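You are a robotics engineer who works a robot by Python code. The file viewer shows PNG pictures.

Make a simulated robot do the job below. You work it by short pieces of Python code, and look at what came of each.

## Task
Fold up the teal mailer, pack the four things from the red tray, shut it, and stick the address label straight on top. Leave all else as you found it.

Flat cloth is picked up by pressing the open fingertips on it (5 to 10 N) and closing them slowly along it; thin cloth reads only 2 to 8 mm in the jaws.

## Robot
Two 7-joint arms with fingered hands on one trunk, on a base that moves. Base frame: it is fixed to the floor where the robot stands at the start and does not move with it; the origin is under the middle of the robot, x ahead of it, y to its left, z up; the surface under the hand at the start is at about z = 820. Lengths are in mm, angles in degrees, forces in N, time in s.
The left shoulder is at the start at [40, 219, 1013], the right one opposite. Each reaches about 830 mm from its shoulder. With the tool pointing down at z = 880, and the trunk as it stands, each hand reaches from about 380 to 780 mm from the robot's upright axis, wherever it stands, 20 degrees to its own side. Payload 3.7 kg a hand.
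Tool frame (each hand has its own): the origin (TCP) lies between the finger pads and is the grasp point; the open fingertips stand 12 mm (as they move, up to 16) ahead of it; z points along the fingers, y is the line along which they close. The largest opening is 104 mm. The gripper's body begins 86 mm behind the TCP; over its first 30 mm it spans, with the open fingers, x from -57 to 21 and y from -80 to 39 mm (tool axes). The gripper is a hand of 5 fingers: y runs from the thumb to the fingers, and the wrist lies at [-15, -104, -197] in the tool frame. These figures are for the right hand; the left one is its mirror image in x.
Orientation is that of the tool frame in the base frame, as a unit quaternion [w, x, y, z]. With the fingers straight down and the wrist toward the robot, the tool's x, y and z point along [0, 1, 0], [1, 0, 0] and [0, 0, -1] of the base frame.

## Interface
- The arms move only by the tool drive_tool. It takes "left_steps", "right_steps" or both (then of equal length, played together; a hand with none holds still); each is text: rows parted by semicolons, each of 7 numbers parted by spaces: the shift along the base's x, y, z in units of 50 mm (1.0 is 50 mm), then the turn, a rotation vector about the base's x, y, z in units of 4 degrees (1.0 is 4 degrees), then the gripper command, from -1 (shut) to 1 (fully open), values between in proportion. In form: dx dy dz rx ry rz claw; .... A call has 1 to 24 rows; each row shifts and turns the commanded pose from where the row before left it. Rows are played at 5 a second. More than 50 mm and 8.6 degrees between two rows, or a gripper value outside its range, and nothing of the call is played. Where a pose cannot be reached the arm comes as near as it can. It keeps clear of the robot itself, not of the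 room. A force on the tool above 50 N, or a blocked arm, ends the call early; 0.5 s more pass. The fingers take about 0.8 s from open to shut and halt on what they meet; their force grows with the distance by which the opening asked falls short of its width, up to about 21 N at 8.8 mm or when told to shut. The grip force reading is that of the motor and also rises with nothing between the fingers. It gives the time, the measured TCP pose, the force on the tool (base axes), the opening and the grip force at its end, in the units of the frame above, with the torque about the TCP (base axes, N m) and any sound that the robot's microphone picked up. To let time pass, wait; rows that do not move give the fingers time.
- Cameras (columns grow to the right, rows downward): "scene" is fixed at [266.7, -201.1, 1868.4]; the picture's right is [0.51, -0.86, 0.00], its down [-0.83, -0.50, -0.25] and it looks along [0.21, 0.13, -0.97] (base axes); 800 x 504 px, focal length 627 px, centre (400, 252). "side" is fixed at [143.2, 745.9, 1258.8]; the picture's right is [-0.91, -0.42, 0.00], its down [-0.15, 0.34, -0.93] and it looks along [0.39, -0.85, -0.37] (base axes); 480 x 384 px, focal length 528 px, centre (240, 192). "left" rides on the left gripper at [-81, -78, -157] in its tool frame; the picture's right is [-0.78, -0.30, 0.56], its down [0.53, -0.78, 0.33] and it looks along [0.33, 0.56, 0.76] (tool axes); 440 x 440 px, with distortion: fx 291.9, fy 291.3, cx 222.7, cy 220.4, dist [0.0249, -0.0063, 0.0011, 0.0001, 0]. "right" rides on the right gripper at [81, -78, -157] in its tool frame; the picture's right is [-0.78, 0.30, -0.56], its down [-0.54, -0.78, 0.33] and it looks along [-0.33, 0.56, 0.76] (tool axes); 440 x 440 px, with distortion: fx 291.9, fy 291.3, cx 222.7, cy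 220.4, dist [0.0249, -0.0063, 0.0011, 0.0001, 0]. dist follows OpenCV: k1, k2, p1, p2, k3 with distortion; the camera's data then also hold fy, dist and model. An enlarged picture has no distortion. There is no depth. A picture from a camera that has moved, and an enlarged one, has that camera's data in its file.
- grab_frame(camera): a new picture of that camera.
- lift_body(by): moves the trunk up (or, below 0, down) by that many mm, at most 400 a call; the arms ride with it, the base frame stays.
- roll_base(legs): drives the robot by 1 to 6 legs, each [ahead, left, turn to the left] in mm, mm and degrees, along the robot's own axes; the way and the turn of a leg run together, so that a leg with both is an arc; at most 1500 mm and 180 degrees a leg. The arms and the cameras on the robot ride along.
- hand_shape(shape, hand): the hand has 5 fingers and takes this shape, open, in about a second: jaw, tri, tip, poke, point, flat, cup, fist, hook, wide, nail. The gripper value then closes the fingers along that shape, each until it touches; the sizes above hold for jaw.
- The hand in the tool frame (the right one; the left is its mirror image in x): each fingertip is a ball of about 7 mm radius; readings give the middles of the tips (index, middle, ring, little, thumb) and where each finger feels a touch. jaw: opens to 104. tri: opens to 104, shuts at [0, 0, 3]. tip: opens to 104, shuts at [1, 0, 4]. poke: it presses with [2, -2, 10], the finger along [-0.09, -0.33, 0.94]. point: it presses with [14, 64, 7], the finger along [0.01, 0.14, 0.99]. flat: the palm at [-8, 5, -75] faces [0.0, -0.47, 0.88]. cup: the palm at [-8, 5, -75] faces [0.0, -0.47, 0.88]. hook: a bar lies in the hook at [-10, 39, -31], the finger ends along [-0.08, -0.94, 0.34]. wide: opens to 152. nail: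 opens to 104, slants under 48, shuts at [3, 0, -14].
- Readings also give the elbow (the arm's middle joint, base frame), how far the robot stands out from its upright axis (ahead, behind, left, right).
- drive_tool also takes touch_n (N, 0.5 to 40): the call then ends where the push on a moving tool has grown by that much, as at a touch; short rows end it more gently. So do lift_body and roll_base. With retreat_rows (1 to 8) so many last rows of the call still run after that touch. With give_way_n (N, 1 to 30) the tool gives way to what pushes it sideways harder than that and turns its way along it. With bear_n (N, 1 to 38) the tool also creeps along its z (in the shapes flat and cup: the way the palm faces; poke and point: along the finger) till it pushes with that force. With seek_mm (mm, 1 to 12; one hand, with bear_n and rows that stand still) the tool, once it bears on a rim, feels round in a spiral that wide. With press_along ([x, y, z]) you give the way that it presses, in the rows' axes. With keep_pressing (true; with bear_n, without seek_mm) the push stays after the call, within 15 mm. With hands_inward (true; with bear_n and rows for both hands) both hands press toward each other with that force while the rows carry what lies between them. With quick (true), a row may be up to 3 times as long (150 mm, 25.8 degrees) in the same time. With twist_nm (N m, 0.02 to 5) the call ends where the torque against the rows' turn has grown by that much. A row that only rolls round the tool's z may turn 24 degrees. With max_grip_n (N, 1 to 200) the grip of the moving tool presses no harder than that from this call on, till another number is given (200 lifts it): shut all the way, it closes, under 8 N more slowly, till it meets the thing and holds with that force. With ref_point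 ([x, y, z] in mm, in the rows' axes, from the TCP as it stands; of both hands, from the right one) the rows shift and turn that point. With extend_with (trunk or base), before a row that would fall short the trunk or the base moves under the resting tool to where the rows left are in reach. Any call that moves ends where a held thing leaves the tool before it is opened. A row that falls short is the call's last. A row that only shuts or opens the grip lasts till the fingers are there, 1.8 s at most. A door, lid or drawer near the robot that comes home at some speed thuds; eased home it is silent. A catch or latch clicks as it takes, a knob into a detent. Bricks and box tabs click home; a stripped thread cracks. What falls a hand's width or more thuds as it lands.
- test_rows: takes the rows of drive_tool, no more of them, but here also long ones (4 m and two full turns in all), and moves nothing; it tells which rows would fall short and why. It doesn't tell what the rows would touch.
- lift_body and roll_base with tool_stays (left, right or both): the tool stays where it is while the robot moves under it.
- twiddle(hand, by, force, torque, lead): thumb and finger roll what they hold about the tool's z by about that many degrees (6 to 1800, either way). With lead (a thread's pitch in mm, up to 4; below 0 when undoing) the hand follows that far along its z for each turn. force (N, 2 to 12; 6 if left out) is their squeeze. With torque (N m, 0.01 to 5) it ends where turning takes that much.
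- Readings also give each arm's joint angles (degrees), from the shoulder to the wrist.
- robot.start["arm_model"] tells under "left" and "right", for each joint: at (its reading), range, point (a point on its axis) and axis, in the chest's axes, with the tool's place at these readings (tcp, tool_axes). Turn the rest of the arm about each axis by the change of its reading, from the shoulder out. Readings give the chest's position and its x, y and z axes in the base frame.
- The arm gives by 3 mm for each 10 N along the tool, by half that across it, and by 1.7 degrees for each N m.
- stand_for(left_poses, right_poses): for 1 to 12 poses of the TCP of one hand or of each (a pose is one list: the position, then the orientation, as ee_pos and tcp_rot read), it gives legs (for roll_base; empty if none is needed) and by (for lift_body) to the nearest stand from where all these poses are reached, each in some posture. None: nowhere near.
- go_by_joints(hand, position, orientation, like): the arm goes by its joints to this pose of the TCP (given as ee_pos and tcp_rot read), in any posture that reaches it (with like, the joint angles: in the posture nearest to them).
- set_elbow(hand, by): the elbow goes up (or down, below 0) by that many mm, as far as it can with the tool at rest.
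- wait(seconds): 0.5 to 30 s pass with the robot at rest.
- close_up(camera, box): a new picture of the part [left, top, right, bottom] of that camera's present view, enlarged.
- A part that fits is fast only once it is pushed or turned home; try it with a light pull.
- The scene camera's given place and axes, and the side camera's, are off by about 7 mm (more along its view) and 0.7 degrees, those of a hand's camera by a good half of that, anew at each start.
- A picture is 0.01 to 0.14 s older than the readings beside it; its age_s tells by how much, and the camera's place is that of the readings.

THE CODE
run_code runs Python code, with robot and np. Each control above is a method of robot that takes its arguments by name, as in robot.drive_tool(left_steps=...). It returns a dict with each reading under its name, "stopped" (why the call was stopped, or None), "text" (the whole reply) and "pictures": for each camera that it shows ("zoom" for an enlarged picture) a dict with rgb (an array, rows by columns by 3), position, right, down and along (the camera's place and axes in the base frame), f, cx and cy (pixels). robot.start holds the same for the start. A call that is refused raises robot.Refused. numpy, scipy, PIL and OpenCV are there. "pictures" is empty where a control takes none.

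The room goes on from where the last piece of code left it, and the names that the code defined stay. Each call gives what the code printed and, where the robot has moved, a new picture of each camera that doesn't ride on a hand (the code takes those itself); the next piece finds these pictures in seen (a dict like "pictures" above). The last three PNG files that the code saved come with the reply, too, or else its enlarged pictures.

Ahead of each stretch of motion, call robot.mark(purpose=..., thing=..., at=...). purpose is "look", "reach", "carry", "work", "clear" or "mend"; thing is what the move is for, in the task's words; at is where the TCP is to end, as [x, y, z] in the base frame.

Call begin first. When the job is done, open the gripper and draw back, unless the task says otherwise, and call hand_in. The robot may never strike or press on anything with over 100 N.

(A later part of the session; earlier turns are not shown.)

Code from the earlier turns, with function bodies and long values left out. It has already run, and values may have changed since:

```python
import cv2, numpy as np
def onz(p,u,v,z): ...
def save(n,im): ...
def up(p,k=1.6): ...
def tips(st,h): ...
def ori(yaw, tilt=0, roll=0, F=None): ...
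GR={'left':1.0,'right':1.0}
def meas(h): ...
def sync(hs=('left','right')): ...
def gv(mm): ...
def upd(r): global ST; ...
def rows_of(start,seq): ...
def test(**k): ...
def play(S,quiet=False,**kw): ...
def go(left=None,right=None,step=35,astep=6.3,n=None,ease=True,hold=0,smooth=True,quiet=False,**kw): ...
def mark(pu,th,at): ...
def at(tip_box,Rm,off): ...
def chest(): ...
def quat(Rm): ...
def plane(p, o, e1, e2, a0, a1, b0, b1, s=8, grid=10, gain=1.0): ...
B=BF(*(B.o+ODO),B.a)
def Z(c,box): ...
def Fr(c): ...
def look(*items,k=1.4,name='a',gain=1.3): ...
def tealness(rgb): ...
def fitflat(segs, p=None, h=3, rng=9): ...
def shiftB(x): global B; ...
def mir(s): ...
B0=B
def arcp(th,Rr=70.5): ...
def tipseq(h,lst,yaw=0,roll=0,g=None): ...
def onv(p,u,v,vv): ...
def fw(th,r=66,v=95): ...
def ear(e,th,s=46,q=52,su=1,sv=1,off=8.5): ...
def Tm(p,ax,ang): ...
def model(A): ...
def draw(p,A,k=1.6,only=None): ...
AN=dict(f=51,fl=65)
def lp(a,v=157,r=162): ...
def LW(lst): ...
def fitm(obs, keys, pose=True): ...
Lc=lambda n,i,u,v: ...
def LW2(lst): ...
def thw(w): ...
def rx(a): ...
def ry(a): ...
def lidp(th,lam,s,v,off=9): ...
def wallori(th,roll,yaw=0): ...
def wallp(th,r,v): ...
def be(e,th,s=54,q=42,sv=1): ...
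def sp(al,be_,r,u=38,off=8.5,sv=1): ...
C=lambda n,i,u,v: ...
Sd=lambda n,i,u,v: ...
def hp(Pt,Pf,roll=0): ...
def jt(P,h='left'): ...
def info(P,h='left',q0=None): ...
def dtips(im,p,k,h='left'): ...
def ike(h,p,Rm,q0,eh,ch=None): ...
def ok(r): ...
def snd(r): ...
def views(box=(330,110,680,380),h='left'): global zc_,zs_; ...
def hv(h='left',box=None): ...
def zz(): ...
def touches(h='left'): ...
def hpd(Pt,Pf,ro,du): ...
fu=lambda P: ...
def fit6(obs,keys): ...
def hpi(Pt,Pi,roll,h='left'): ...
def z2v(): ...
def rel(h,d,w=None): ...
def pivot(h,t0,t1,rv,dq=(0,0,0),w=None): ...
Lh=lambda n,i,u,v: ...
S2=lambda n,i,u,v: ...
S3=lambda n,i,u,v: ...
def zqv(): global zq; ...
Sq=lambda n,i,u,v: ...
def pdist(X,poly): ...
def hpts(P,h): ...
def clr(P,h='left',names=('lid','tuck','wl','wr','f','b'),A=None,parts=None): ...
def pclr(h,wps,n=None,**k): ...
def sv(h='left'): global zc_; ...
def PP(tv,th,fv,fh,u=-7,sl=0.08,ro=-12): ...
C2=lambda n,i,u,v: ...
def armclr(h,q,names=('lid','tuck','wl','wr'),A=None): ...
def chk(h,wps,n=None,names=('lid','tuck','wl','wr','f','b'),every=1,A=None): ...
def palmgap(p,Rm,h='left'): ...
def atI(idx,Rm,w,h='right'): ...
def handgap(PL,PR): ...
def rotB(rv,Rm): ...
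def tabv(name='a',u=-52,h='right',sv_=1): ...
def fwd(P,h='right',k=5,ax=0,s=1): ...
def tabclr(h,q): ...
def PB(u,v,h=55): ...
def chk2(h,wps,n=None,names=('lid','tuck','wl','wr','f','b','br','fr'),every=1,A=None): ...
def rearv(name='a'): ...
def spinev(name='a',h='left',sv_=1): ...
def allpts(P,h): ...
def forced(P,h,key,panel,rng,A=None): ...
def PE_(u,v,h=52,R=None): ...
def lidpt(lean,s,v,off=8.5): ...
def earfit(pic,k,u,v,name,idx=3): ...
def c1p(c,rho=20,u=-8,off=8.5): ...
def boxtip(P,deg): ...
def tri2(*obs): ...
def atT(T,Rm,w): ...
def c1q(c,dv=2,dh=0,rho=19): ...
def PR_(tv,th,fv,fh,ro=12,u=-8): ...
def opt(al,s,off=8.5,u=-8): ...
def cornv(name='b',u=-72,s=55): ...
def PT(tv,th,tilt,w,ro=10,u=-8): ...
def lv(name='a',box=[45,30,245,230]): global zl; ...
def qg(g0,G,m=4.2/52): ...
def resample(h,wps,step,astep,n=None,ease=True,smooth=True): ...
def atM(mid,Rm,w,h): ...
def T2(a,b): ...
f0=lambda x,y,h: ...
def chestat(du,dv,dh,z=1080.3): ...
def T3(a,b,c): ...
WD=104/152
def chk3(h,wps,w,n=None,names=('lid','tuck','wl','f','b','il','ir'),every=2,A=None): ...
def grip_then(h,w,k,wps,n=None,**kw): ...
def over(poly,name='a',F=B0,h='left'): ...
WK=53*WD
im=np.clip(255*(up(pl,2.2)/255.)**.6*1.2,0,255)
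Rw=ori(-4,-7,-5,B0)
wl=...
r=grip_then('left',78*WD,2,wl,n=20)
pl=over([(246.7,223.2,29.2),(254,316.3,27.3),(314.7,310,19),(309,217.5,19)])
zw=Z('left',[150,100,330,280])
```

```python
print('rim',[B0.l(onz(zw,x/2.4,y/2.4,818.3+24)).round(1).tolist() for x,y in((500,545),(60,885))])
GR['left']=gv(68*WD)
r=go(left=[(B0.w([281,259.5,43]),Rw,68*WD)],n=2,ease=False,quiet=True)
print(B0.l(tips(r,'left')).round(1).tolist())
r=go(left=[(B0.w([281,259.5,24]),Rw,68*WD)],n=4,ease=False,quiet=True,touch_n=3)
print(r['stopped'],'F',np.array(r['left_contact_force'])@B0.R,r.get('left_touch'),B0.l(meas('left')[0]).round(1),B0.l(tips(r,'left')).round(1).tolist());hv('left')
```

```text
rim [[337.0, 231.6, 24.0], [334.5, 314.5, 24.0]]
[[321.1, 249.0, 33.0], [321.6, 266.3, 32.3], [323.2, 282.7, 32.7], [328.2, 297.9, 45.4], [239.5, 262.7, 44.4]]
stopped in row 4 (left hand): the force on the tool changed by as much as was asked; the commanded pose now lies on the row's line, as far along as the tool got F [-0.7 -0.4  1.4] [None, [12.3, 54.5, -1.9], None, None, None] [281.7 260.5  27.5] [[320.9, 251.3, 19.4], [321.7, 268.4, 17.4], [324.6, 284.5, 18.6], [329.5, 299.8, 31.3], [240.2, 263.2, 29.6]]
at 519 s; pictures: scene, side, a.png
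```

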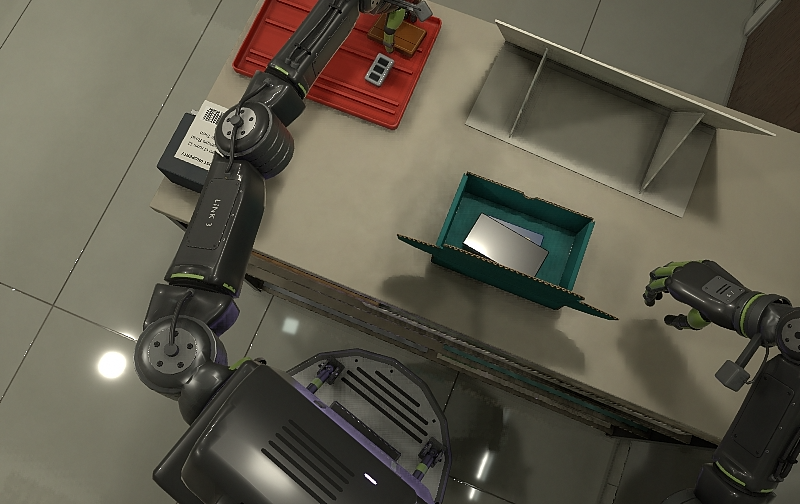

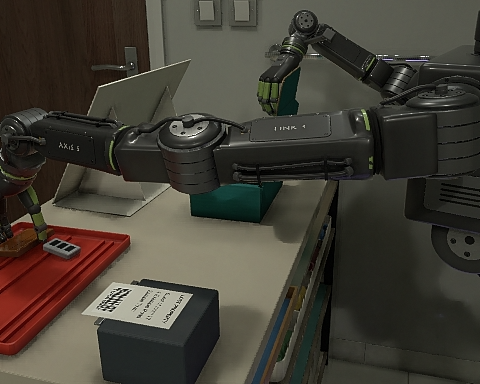

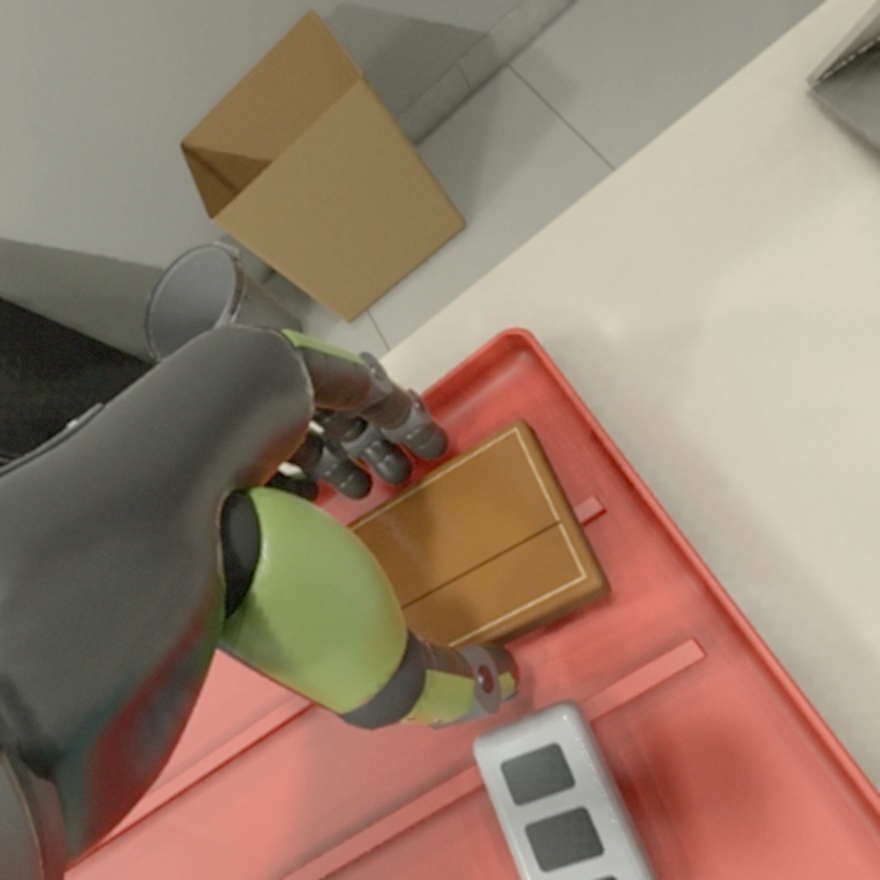

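```python
sync(['left']);WK=51*WD
Pq=(B0.w([277,260,23]),Rw)
S={'left':[(B0.w([279,260,25.5]),Rw,gv(68*WD)),(Pq[0],Rw,gv(68*WD)),(Pq[0],Rw,gv(68*WD))]+[(Pq[0],Rw,gv(WK))]*3}
r=ok(play(S,quiet=True))
print(np.array(r['left_contact_force'])@B0.R,r['left_gripper_width'],r['left_grasp_force'],r['left_fingertips'],r.get('left_touch'));print(B0.l(meas('left')[0]).round(1),B0.l(tips(r,'left')).round(1).tolist());hv('left')
AN['lid']=-13.5
Rp=ori(-90,2,-5)
wl=[(B0.w([272,259,52]),Rw,WK),(B0.w([205,215,108]),ori(-25,-4,-5,B0),WK),(B.w([70,110,125]),ori(-72,0,-5),WK),(B.w([6,5,112]),Rp,WK),(B.w([-1,0,80]),Rp,WK),(B.w([-2,0,50]),Rp,WK)]
chk3('left',wl,64,n=21,every=2)
```

```text
[ 0.7 -0.4  2.3] 56.8 15.1 [[-6.3, 37.0, 4.5], [10.7, 36.8, 3.9], [28.5, 37.9, -0.1], [41.9, 33.5, -11.6], [-1.2, -38.0, 2.7]] [[-6.8, 31.1, 4.4], [10.6, 31.5, 3.9], [28.3, 32.0, 0.2], None, [-0.1, -33.2, 3.6]]
[277.  259.4  22.8] [[312.7, 250.0, 14.4], [313.7, 266.9, 13.5], [316.5, 284.8, 15.7], [314.5, 299.4, 26.5], [239.0, 261.0, 24.9]]
0 [303. 325.  46.] [(29, 'fing', 'table'), (41, 'thumb', 'table')] (215, 'wl') elb [-92. 350. 236.] [83, 33, -68, 34, 71, -64, 11] e0
2 [285. 317.  77.] [(61, 'fing', 'table'), (71, 'thumb', 'table')] (239, 'wl') elb [-100.  377.  242.] [83, 38, -67, 45, 73, -68, 10] e0
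4 [251. 295. 102.] [(87, 'fing', 'table'), (95, 'thumb', 'table')] (254, 'wl') elb [-111.  405.  242.] [83, 43, -66, 59, 76, -71, 9] e0
6 [214. 266. 112.] [(98, 'fing', 'table'), (104, 'thumb', 'table')] (251, 'wl') elb [-120.  421.  239.] [81, 47, -65, 70, 80, -72, 6] e0
8 [171. 226. 118.] [(105, 'fing', 'table'), (110, 'thumb', 'table')] (233, 'wl') elb [-123.  426.  235.] [80, 48, -64, 79, 84, -73, 2] e0
10 [126. 179. 123.] [(77, 'fing', 'f'), (83, 'fing', 'il')] (204, 'wl') elb [-119.  418.  231.] [79, 46, -63, 86, 87, -73, -1] e0
12 [ 83. 128. 125.] [(39, 'fing', 'f'), (44, 'fing', 'il')] (171, 'wl') elb [-109.  397.  226.] [79, 42, -63, 90, 90, -73, -5] e0
14 [ 47.  73. 124.] [(35, 'fing', 'f'), (35, 'thumb', 'il')] (138, 'wl') elb [-97. 362. 222.] [79, 35, -64, 91, 91, -73, -8] e0
16 [ 17.  20. 118.] [(38, 'fing', 'f'), (39, 'cam', 'tuck')] (106, 'wl') elb [-88. 321. 218.] [79, 27, -65, 89, 91, -72, -10] e0
18 [ 1.  1. 97.] [(24, 'cam', 'tuck'), (34, 'cam', 'lid')] (85, 'wl') elb [-88. 308. 205.] [77, 25, -66, 89, 91, -71, -13] e0
20 [-2. -0. 50.] [(10, 'cam', 'lid'), (12, 'cam', 'tuck')] (65, 'wl') elb [-94. 311. 181.] [72, 25, -68, 89, 88, -66, -15] e0
at 522 s; pictures: scene, side, a.png
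```

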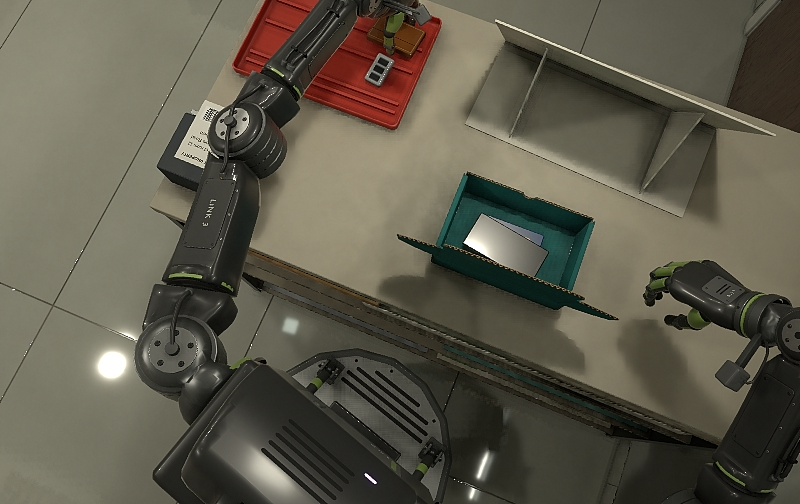

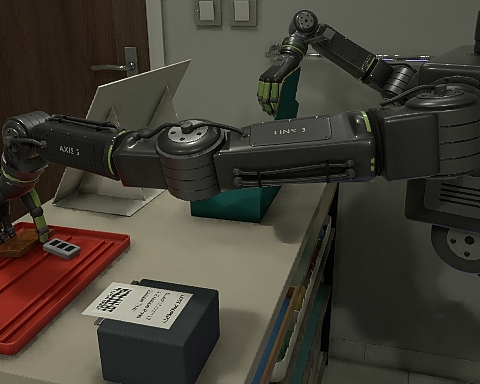

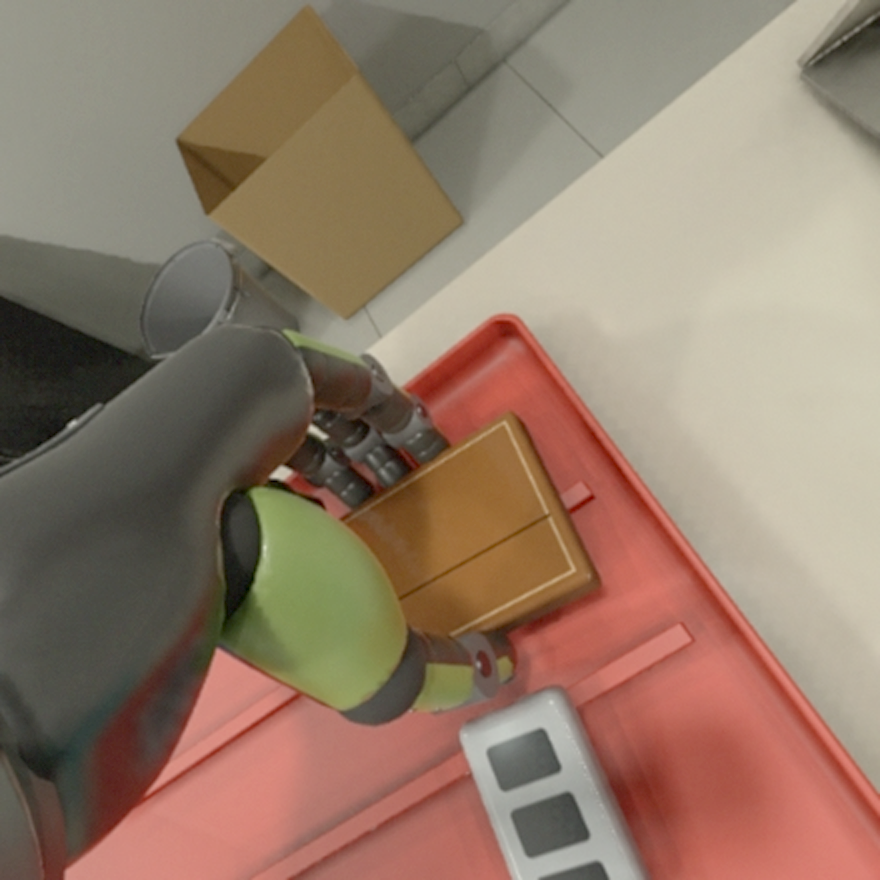

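```python
robot.mark(purpose='carry',thing='wallet into the mailer',at=B.w([-2,0,39]).tolist())
r=go(left=wl,n=22);snd(r)
if not r['stopped'] and r['left_grasp_force']>8:
    r=go(left=[(B.w([-2,0,30]),Rp,WK)],n=5,ease=False,touch_n=2.5);snd(r);touches('left')
pl=Fr('left');im=np.clip(255*(up(pl,2.2)/255.)**.6*1.2,0,255);save('a',im)
```

```text
t 527.2 stopped None {'left_touch': [[-6.0, 32.2, 3.4], [11.4, 31.4, 4.0], [28.1, 33.4, 0.2], None, [0.3, -32.2, 2.7]]}
  left tcp [-1.  -2.1 50.4] err [ 1.  -2.1  0.4] F [ 0.7  0.6 -0.9] w 57.5 gf 15.6 elbow [-66. 380. 179.] q [ 72.  25. -68.  88.  88. -67. -15.]
    tips [[-6.9, -37.7, 47.3], [9.6, -39.0, 46.6], [27.6, -39.9, 48.6], [42.1, -35.1, 59.0], [-0.3, 36.1, 46.5]]
sound: []
t 528.6 stopped stopped in row 5 (left hand): the force on the tool changed by as much as was asked; the commanded pose now lies on the row's line, as far along as the tool got {'left_touch': [[-5.7, 32.1, 3.9], [11.2, 32.2, 3.6], [28.1, 31.8, 0.2], None, [0.6, -33.1, 2.4]]}
  left tcp [-0.6 -2.3 38.7] err [0. 0. 0.] F [-0.4 -0.2 -0.4] w 57.0 gf 15.8 elbow [-70. 383. 175.] q [ 71.  24. -68.  88.  87. -66. -16.]
    tips [[-6.4, -39.3, 36.9], [10.0, -39.1, 34.9], [28.1, -39.4, 36.2], [42.5, -35.2, 47.3], [-0.6, 35.7, 34.4]]
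sound: []
touch 0 [ -6.4 -34.5  36.3]
touch 1 [ 10.5 -34.5  35.1]
touch 2 [ 27.6 -33.9  36.8]
touch 4 [-0.5 30.7 35.2]
at 529 s; pictures: scene, side, a.png
```

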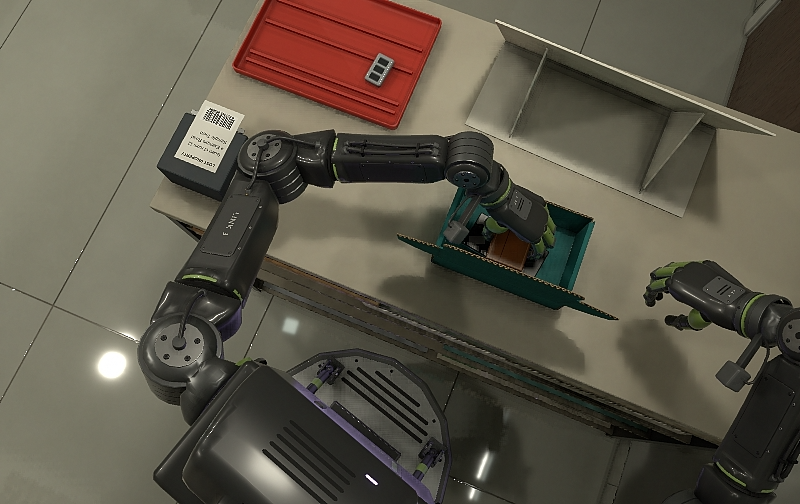

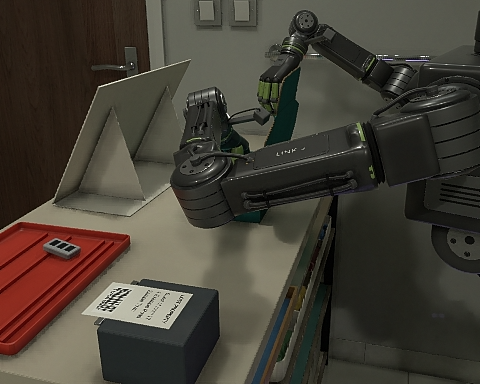

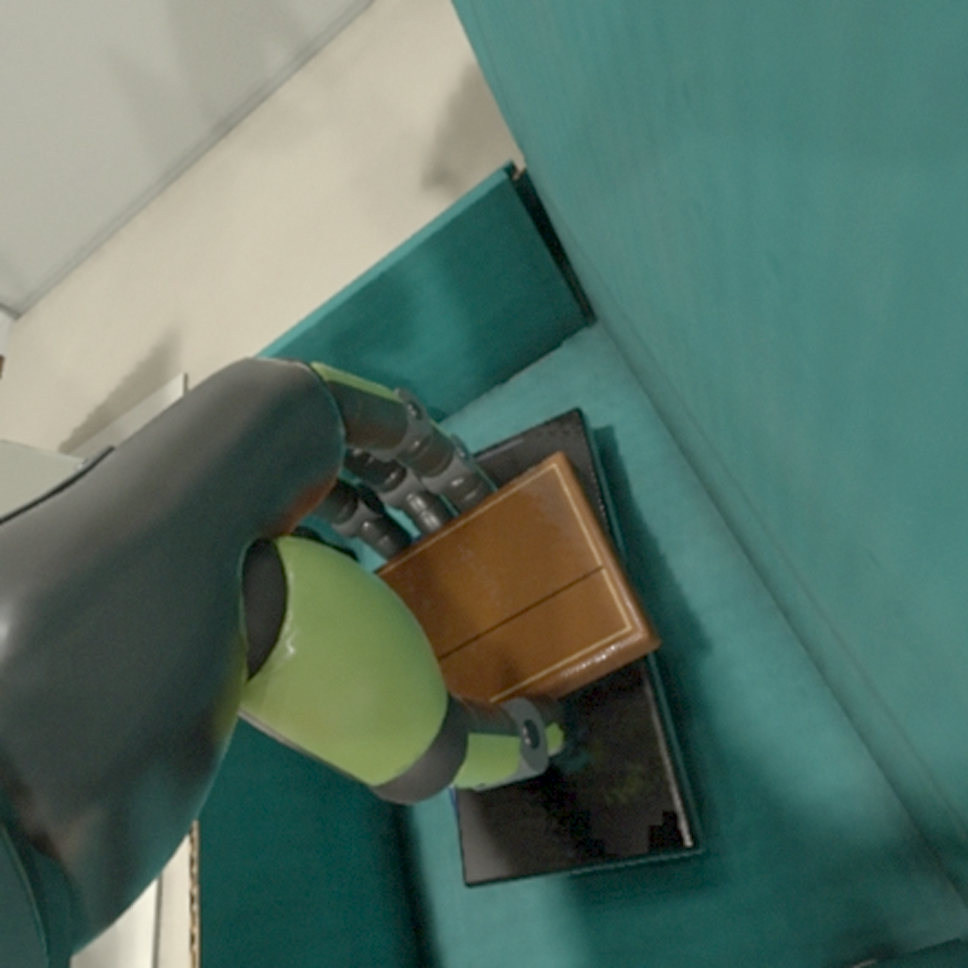

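```python
sync(['left']);GR['left']=gv(WK)
Rf=ori(-7.2,6,-3,B0)
wl=[(B.w([0,-2,70]),Rp,76*WD),(B.w([8,8,108]),Rp,76*WD),(B.w([70,120,120]),ori(-68,2,-5),76*WD),(B0.w([165,225,95]),ori(-22,5,-3,B0),72*WD),(B0.w([197,265,50]),Rf,72*WD)]
chk3('left',wl,76,n=19,every=3)
robot.mark(purpose='reach',thing='key fob in the red tray',at=B0.w([198.3,266.4,19.5]).tolist())
r=grip_then('left',76*WD,2,wl,n=19);snd(r)
print(B0.l(meas('left')[0]).round(1),B0.l(tips(r,'left')).round(1).tolist(),r['chest position'])
pl=over([(228.2,281.3,27),(224.5,248.3,27),(168.6,255.4,19),(172.6,288.4,19)]);sv('right')
```

```text
0 [-0. -2. 61.] [(14, 'cam', 'lid'), (14, 'cam', 'tuck')] (67, 'wl') elb [-94. 307. 186.] [73, 24, -67, 88, 88, -68, -15] e0
3 [ 16.  20. 112.] [(35, 'fing', 'f'), (37, 'cam', 'tuck')] (101, 'wl') elb [-91. 322. 212.] [77, 27, -64, 89, 91, -72, -11] e0
6 [ 62. 106. 120.] [(33, 'fing', 'f'), (48, 'thumb', 'il')] (151, 'wl') elb [-111.  393.  217.] [77, 41, -62, 94, 89, -71, -4] e0
9 [113. 184. 117.] [(71, 'fing', 'f'), (77, 'fing', 'il')] (193, 'wl') elb [-137.  442.  220.] [75, 51, -61, 95, 83, -68, 5] e0
12 [162. 252. 107.] [(93, 'thumb', 'table'), (98, 'fing', 'table')] (225, 'wl') elb [-155.  468.  221.] [73, 56, -61, 92, 74, -65, 15] e0
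15 [200. 300.  91.] [(77, 'thumb', 'table'), (84, 'fing', 'table')] (243, 'wl') elb [-161.  475.  218.] [72, 58, -62, 89, 65, -62, 26] e0
18 [226. 332.  50.] [(35, 'thumb', 'table'), (43, 'fing', 'table')] (245, 'wl') elb [-163.  473.  205.] [68, 57, -63, 85, 55, -59, 38] e0
t 534.5 stopped None {}
  left tcp [227.1 332.2  51.7] err [0.7 0.1 1.7] F [ 0.5 -0.6 -0.1] w 76.2 gf 0.1 elbow [-132.  548.  204.] q [ 68.  57. -62.  85.  55. -60.  37.]
    tips [[271.3, 320.4, 52.4], [273.0, 336.5, 51.2], [275.0, 352.7, 54.9], [277.7, 368.2, 68.7], [181.7, 338.2, 44.2]]
sound: []
[197.7 265.1  51.7] [[242.1, 253.9, 52.4], [243.6, 270.1, 51.2], [245.4, 286.2, 54.9], [247.8, 301.8, 68.7], [152.2, 270.4, 44.2]] [108.9, -157.9, 1081.5]
at 535 s; pictures: scene, side, a.png, c.png
```

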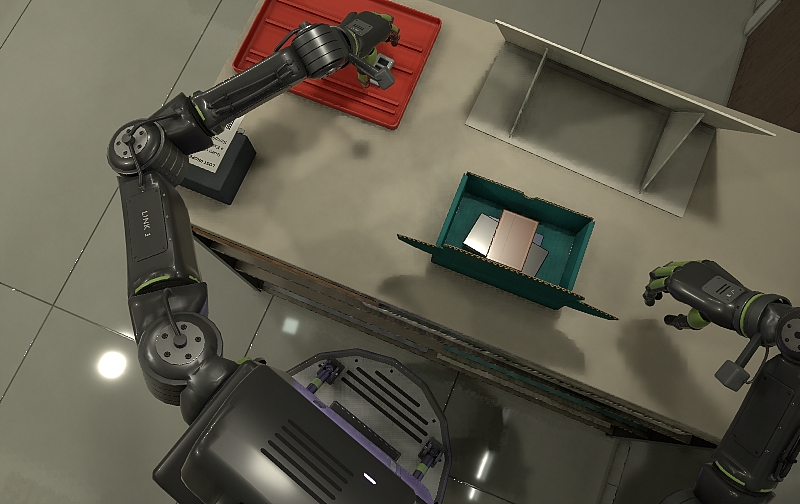

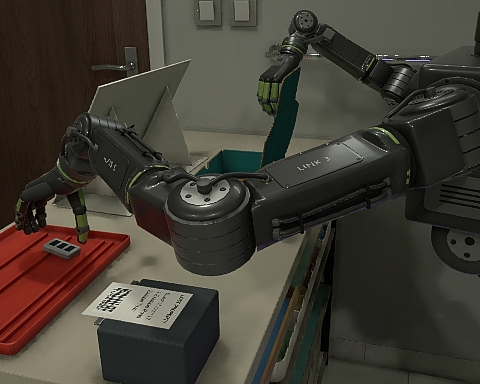

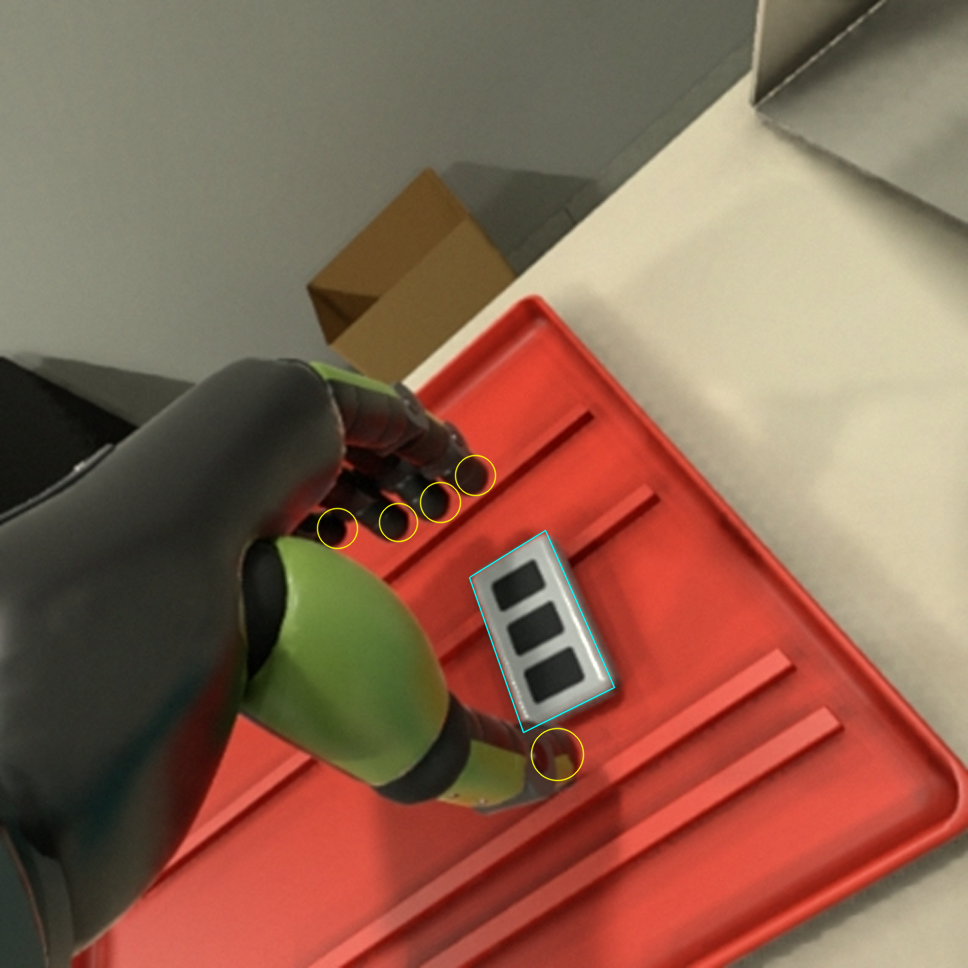

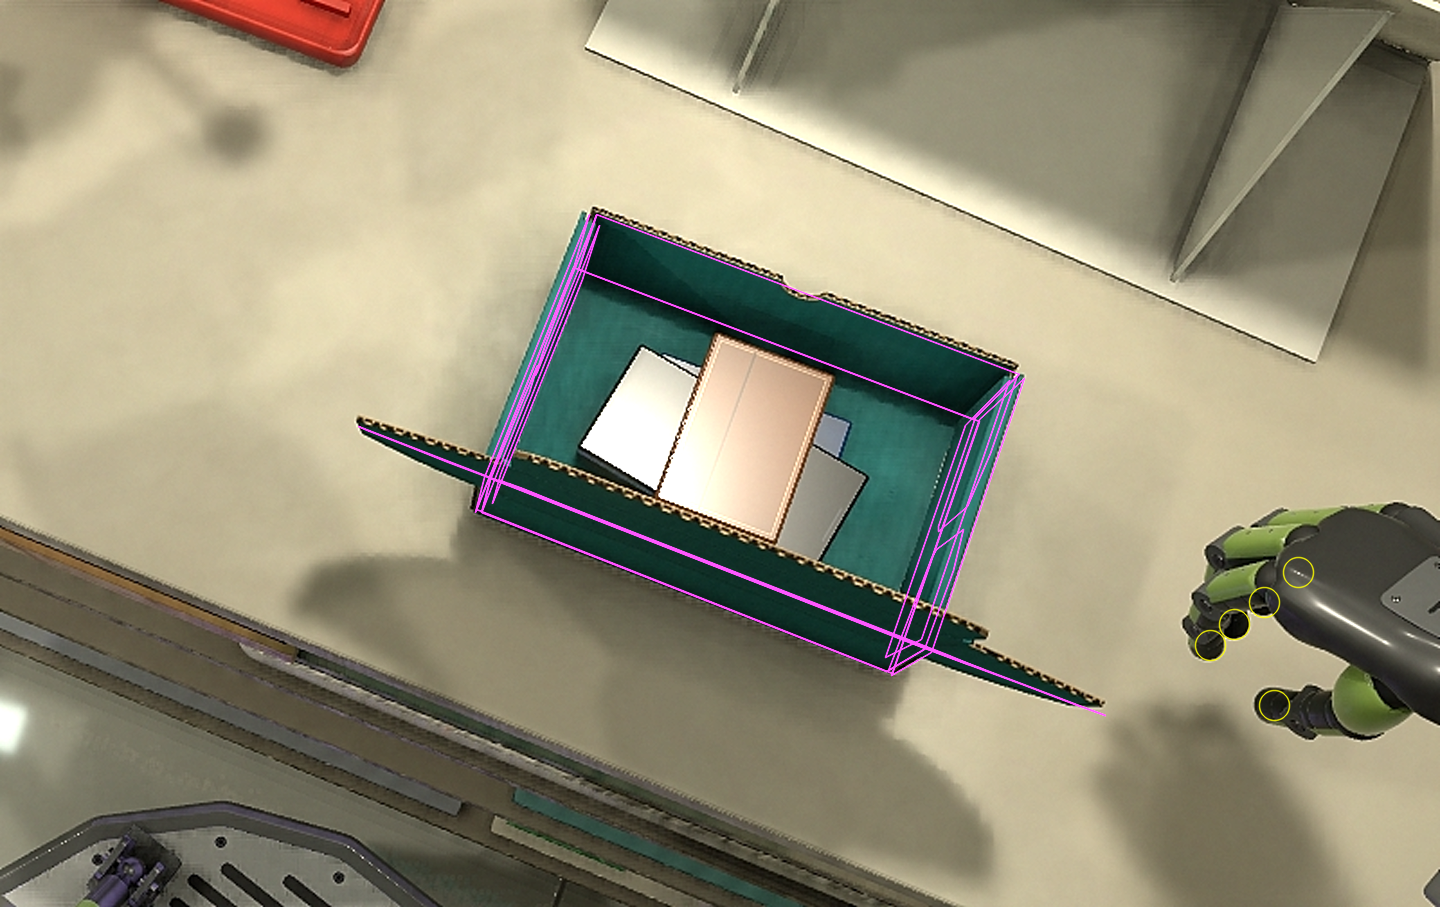

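```python
print('rib2',[B0.l(onz(pl,x/2.2,y/2.2,818.3+13)).round(1).tolist() for x,y in((778,648),(320,963),(560,798))])
GR['left']=gv(65*WD)
r=go(left=[(B0.w([201.3,266,40]),Rf,65*WD)],n=2,ease=False,quiet=True)
print(B0.l(tips(r,'left')).round(1).tolist())
r=go(left=[(B0.w([201.3,266,19.5]),Rf,65*WD)],n=4,ease=False,quiet=True,touch_n=3)
print(r['stopped'],'F',np.array(r['left_contact_force'])@B0.R,r.get('left_touch'),B0.l(meas('left')[0]).round(1),B0.l(tips(r,'left')).round(1).tolist())
WK=45*WD
if B0.l(meas('left')[0])[2]<22.5:
    GR['left']=gv(WK)
    r=ok(go(left=[(B0.w([199.5,266.3,19.8]),Rf,WK)],n=3,ease=False,quiet=True))
    print(np.array(r['left_contact_force'])@B0.R,r['left_gripper_width'],r['left_grasp_force'],r['left_fingertips'],r.get('left_touch'));print(B0.l(meas('left')[0]).round(1),B0.l(tips(r,'left')).round(1).tolist())
hv('left')
```

```text
rib2 [[154.8, 210.0, 13.0], [149.6, 390.0, 13.0], [152.2, 288.1, 13.0]]
[[238.6, 255.7, 41.7], [240.8, 271.9, 41.9], [244.7, 287.9, 43.7], [246.4, 304.4, 56.5], [161.4, 270.7, 34.4]]
None F [0.7 0.4 2.9] [None, None, None, None, [-1.5, -44.5, 10.3]] [199.1 265.9  21.1] [[237.8, 254.1, 21.9], [239.8, 271.3, 21.3], [243.7, 287.3, 23.1], [245.5, 303.9, 35.9], [159.8, 271.5, 13.6]]
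[-0.2  0.2  2.2] 49.4 16.0 [[-6.0, 32.7, 3.0], [11.7, 33.4, 3.0], [26.6, 25.8, 0.2], [42.3, 27.8, -12.1], [0.2, -34.7, 2.7]] [[-5.5, 28.3, 4.3], [10.5, 27.9, 4.0], None, None, [0.5, -29.5, 2.9]]
[198.4 267.4  21.3] [[230.2, 257.1, 22.1], [233.2, 274.6, 21.3], [227.4, 290.5, 22.6], [230.2, 306.5, 34.3], [164.5, 271.8, 14.9]]
at 538 s; pictures: scene, side, a.png
```

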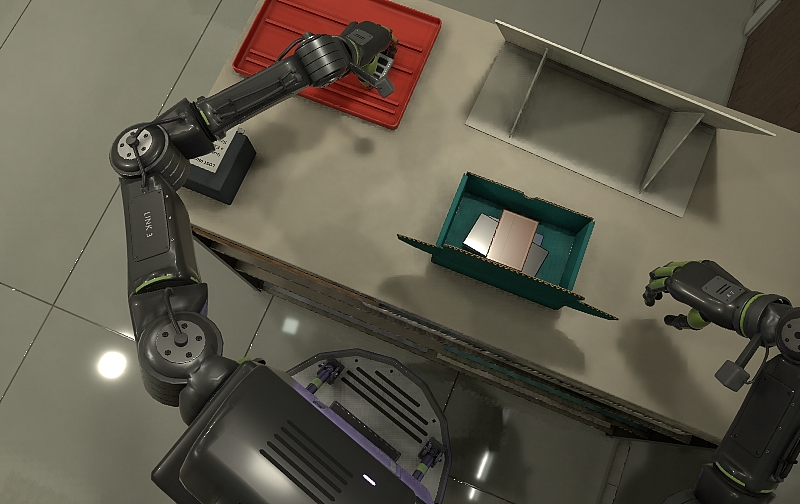

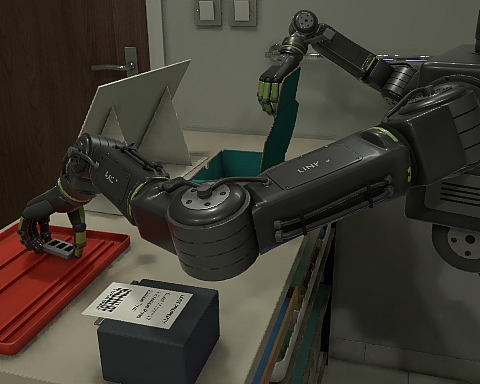

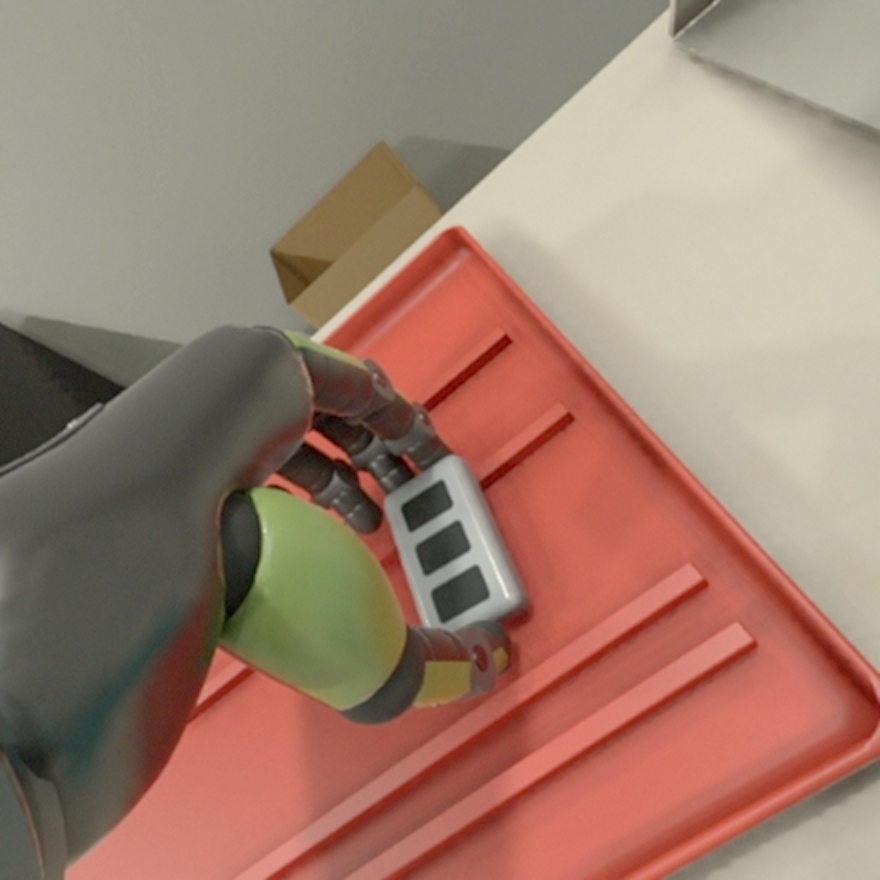

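```python
Rp=ori(-90,-1.5,-3)
wl=[(B0.w([195,263,50]),Rf,WK),(B0.w([150,205,105]),ori(-30,3,-3,B0),WK),(B.w([62,95,120]),ori(-74,0,-3),WK),(B.w([11,3,110]),Rp,WK),(B.w([4,0,85]),Rp,WK),(B.w([3,0,64]),Rp,WK)]
chk3('left',wl,56,n=19,every=3)
robot.mark(purpose='carry',thing='key fob into the mailer',at=B.w([3,0,53]).tolist())
r=go(left=wl,n=19);snd(r)
if not r['stopped'] and r['left_grasp_force']>8:
    r=go(left=[(B.w([3,0,44]),Rp,WK)],n=5,ease=False,touch_n=2);snd(r);touches('left')
pl=Fr('left');im=np.clip(255*(up(pl,2.2)/255.)**.6*1.2,0,255);save('a',im)
zs=Z('side',[60,260,240,384]);save('b',np.clip(up(zs,2.6)*1.3,0,255))
zt2=Z('scene',[140,85,280,215]);save('c',np.clip(up(zt2,2)*1.2,0,255))
```

```text
0 [226. 331.  44.] [(30, 'thumb', 'table'), (36, 'fing', 'table')] (244, 'wl') elb [-163.  473.  203.] [67, 57, -63, 84, 55, -59, 38] e0
3 [204. 306.  87.] [(75, 'thumb', 'table'), (78, 'fing', 'table')] (248, 'wl') elb [-160.  474.  218.] [72, 57, -62, 87, 66, -63, 25] e0
6 [166. 255. 108.] [(97, 'thumb', 'table'), (98, 'fing', 'table')] (231, 'wl') elb [-151.  463.  222.] [74, 55, -60, 90, 75, -67, 12] e0
9 [115. 181. 117.] [(69, 'fing', 'f'), (74, 'fing', 'il')] (192, 'wl') elb [-131.  433.  221.] [76, 48, -61, 93, 82, -70, 2] e0
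12 [ 64.  98. 120.] [(32, 'fing', 'f'), (39, 'thumb', 'il')] (146, 'wl') elb [-105.  378.  219.] [77, 38, -62, 92, 87, -74, -6] e0
15 [ 20.  14. 114.] [(34, 'fing', 'f'), (38, 'cam', 'tuck')] (99, 'wl') elb [-88. 306. 220.] [79, 24, -65, 86, 88, -75, -11] e0
18 [ 3.  0. 64.] [(13, 'cam', 'tuck'), (14, 'cam', 'lid')] (67, 'wl') elb [-92. 298. 194.] [74, 23, -68, 87, 86, -71, -14] e0
t 543.2 stopped None {'left_touch': [[-6.5, 27.8, 4.0], [11.5, 28.1, 4.8], None, None, [0.2, -30.3, 2.3]]}
  left tcp [ 2.4  0.5 65.4] err [-0.6  0.5  1.4] F [-0.4  0.5 -0.6] w 50.1 gf 11.5 elbow [-63. 375. 197.] q [ 75.  23. -68.  88.  86. -71. -14.]
    tips [[-4.4, -31.3, 60.4], [13.2, -31.6, 59.9], [30.1, -24.3, 62.8], [45.0, -27.7, 74.9], [2.6, 35.3, 63.6]]
sound: []
t 544.7 stopped stopped in row 5 (left hand): the force on the tool changed by as much as was asked; the commanded pose now lies on the row's line, as far along as the tool got {'left_touch': [[-6.1, 27.9, 3.6], [11.5, 27.3, 5.2], None, None, [-1.3, -29.4, 2.7]]}
  left tcp [ 1.8  1.5 51.5] err [0. 0. 0.] F [ 0.3 -0.3 -0.9] w 49.6 gf 11.4 elbow [-64. 374. 189.] q [ 73.  24. -69.  89.  85. -69. -14.]
    tips [[-5.0, -30.3, 46.5], [12.6, -30.6, 46.1], [29.5, -23.3, 49.0], [44.5, -26.7, 61.1], [1.2, 37.3, 49.0]]
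sound: []
touch 0 [ -4.6 -26.3  47.5]
touch 1 [ 12.9 -25.7  45.2]
touch 4 [ 0.5 31.  49.5]
at 545 s; pictures: scene, side, a.png, b.png, c.png
```

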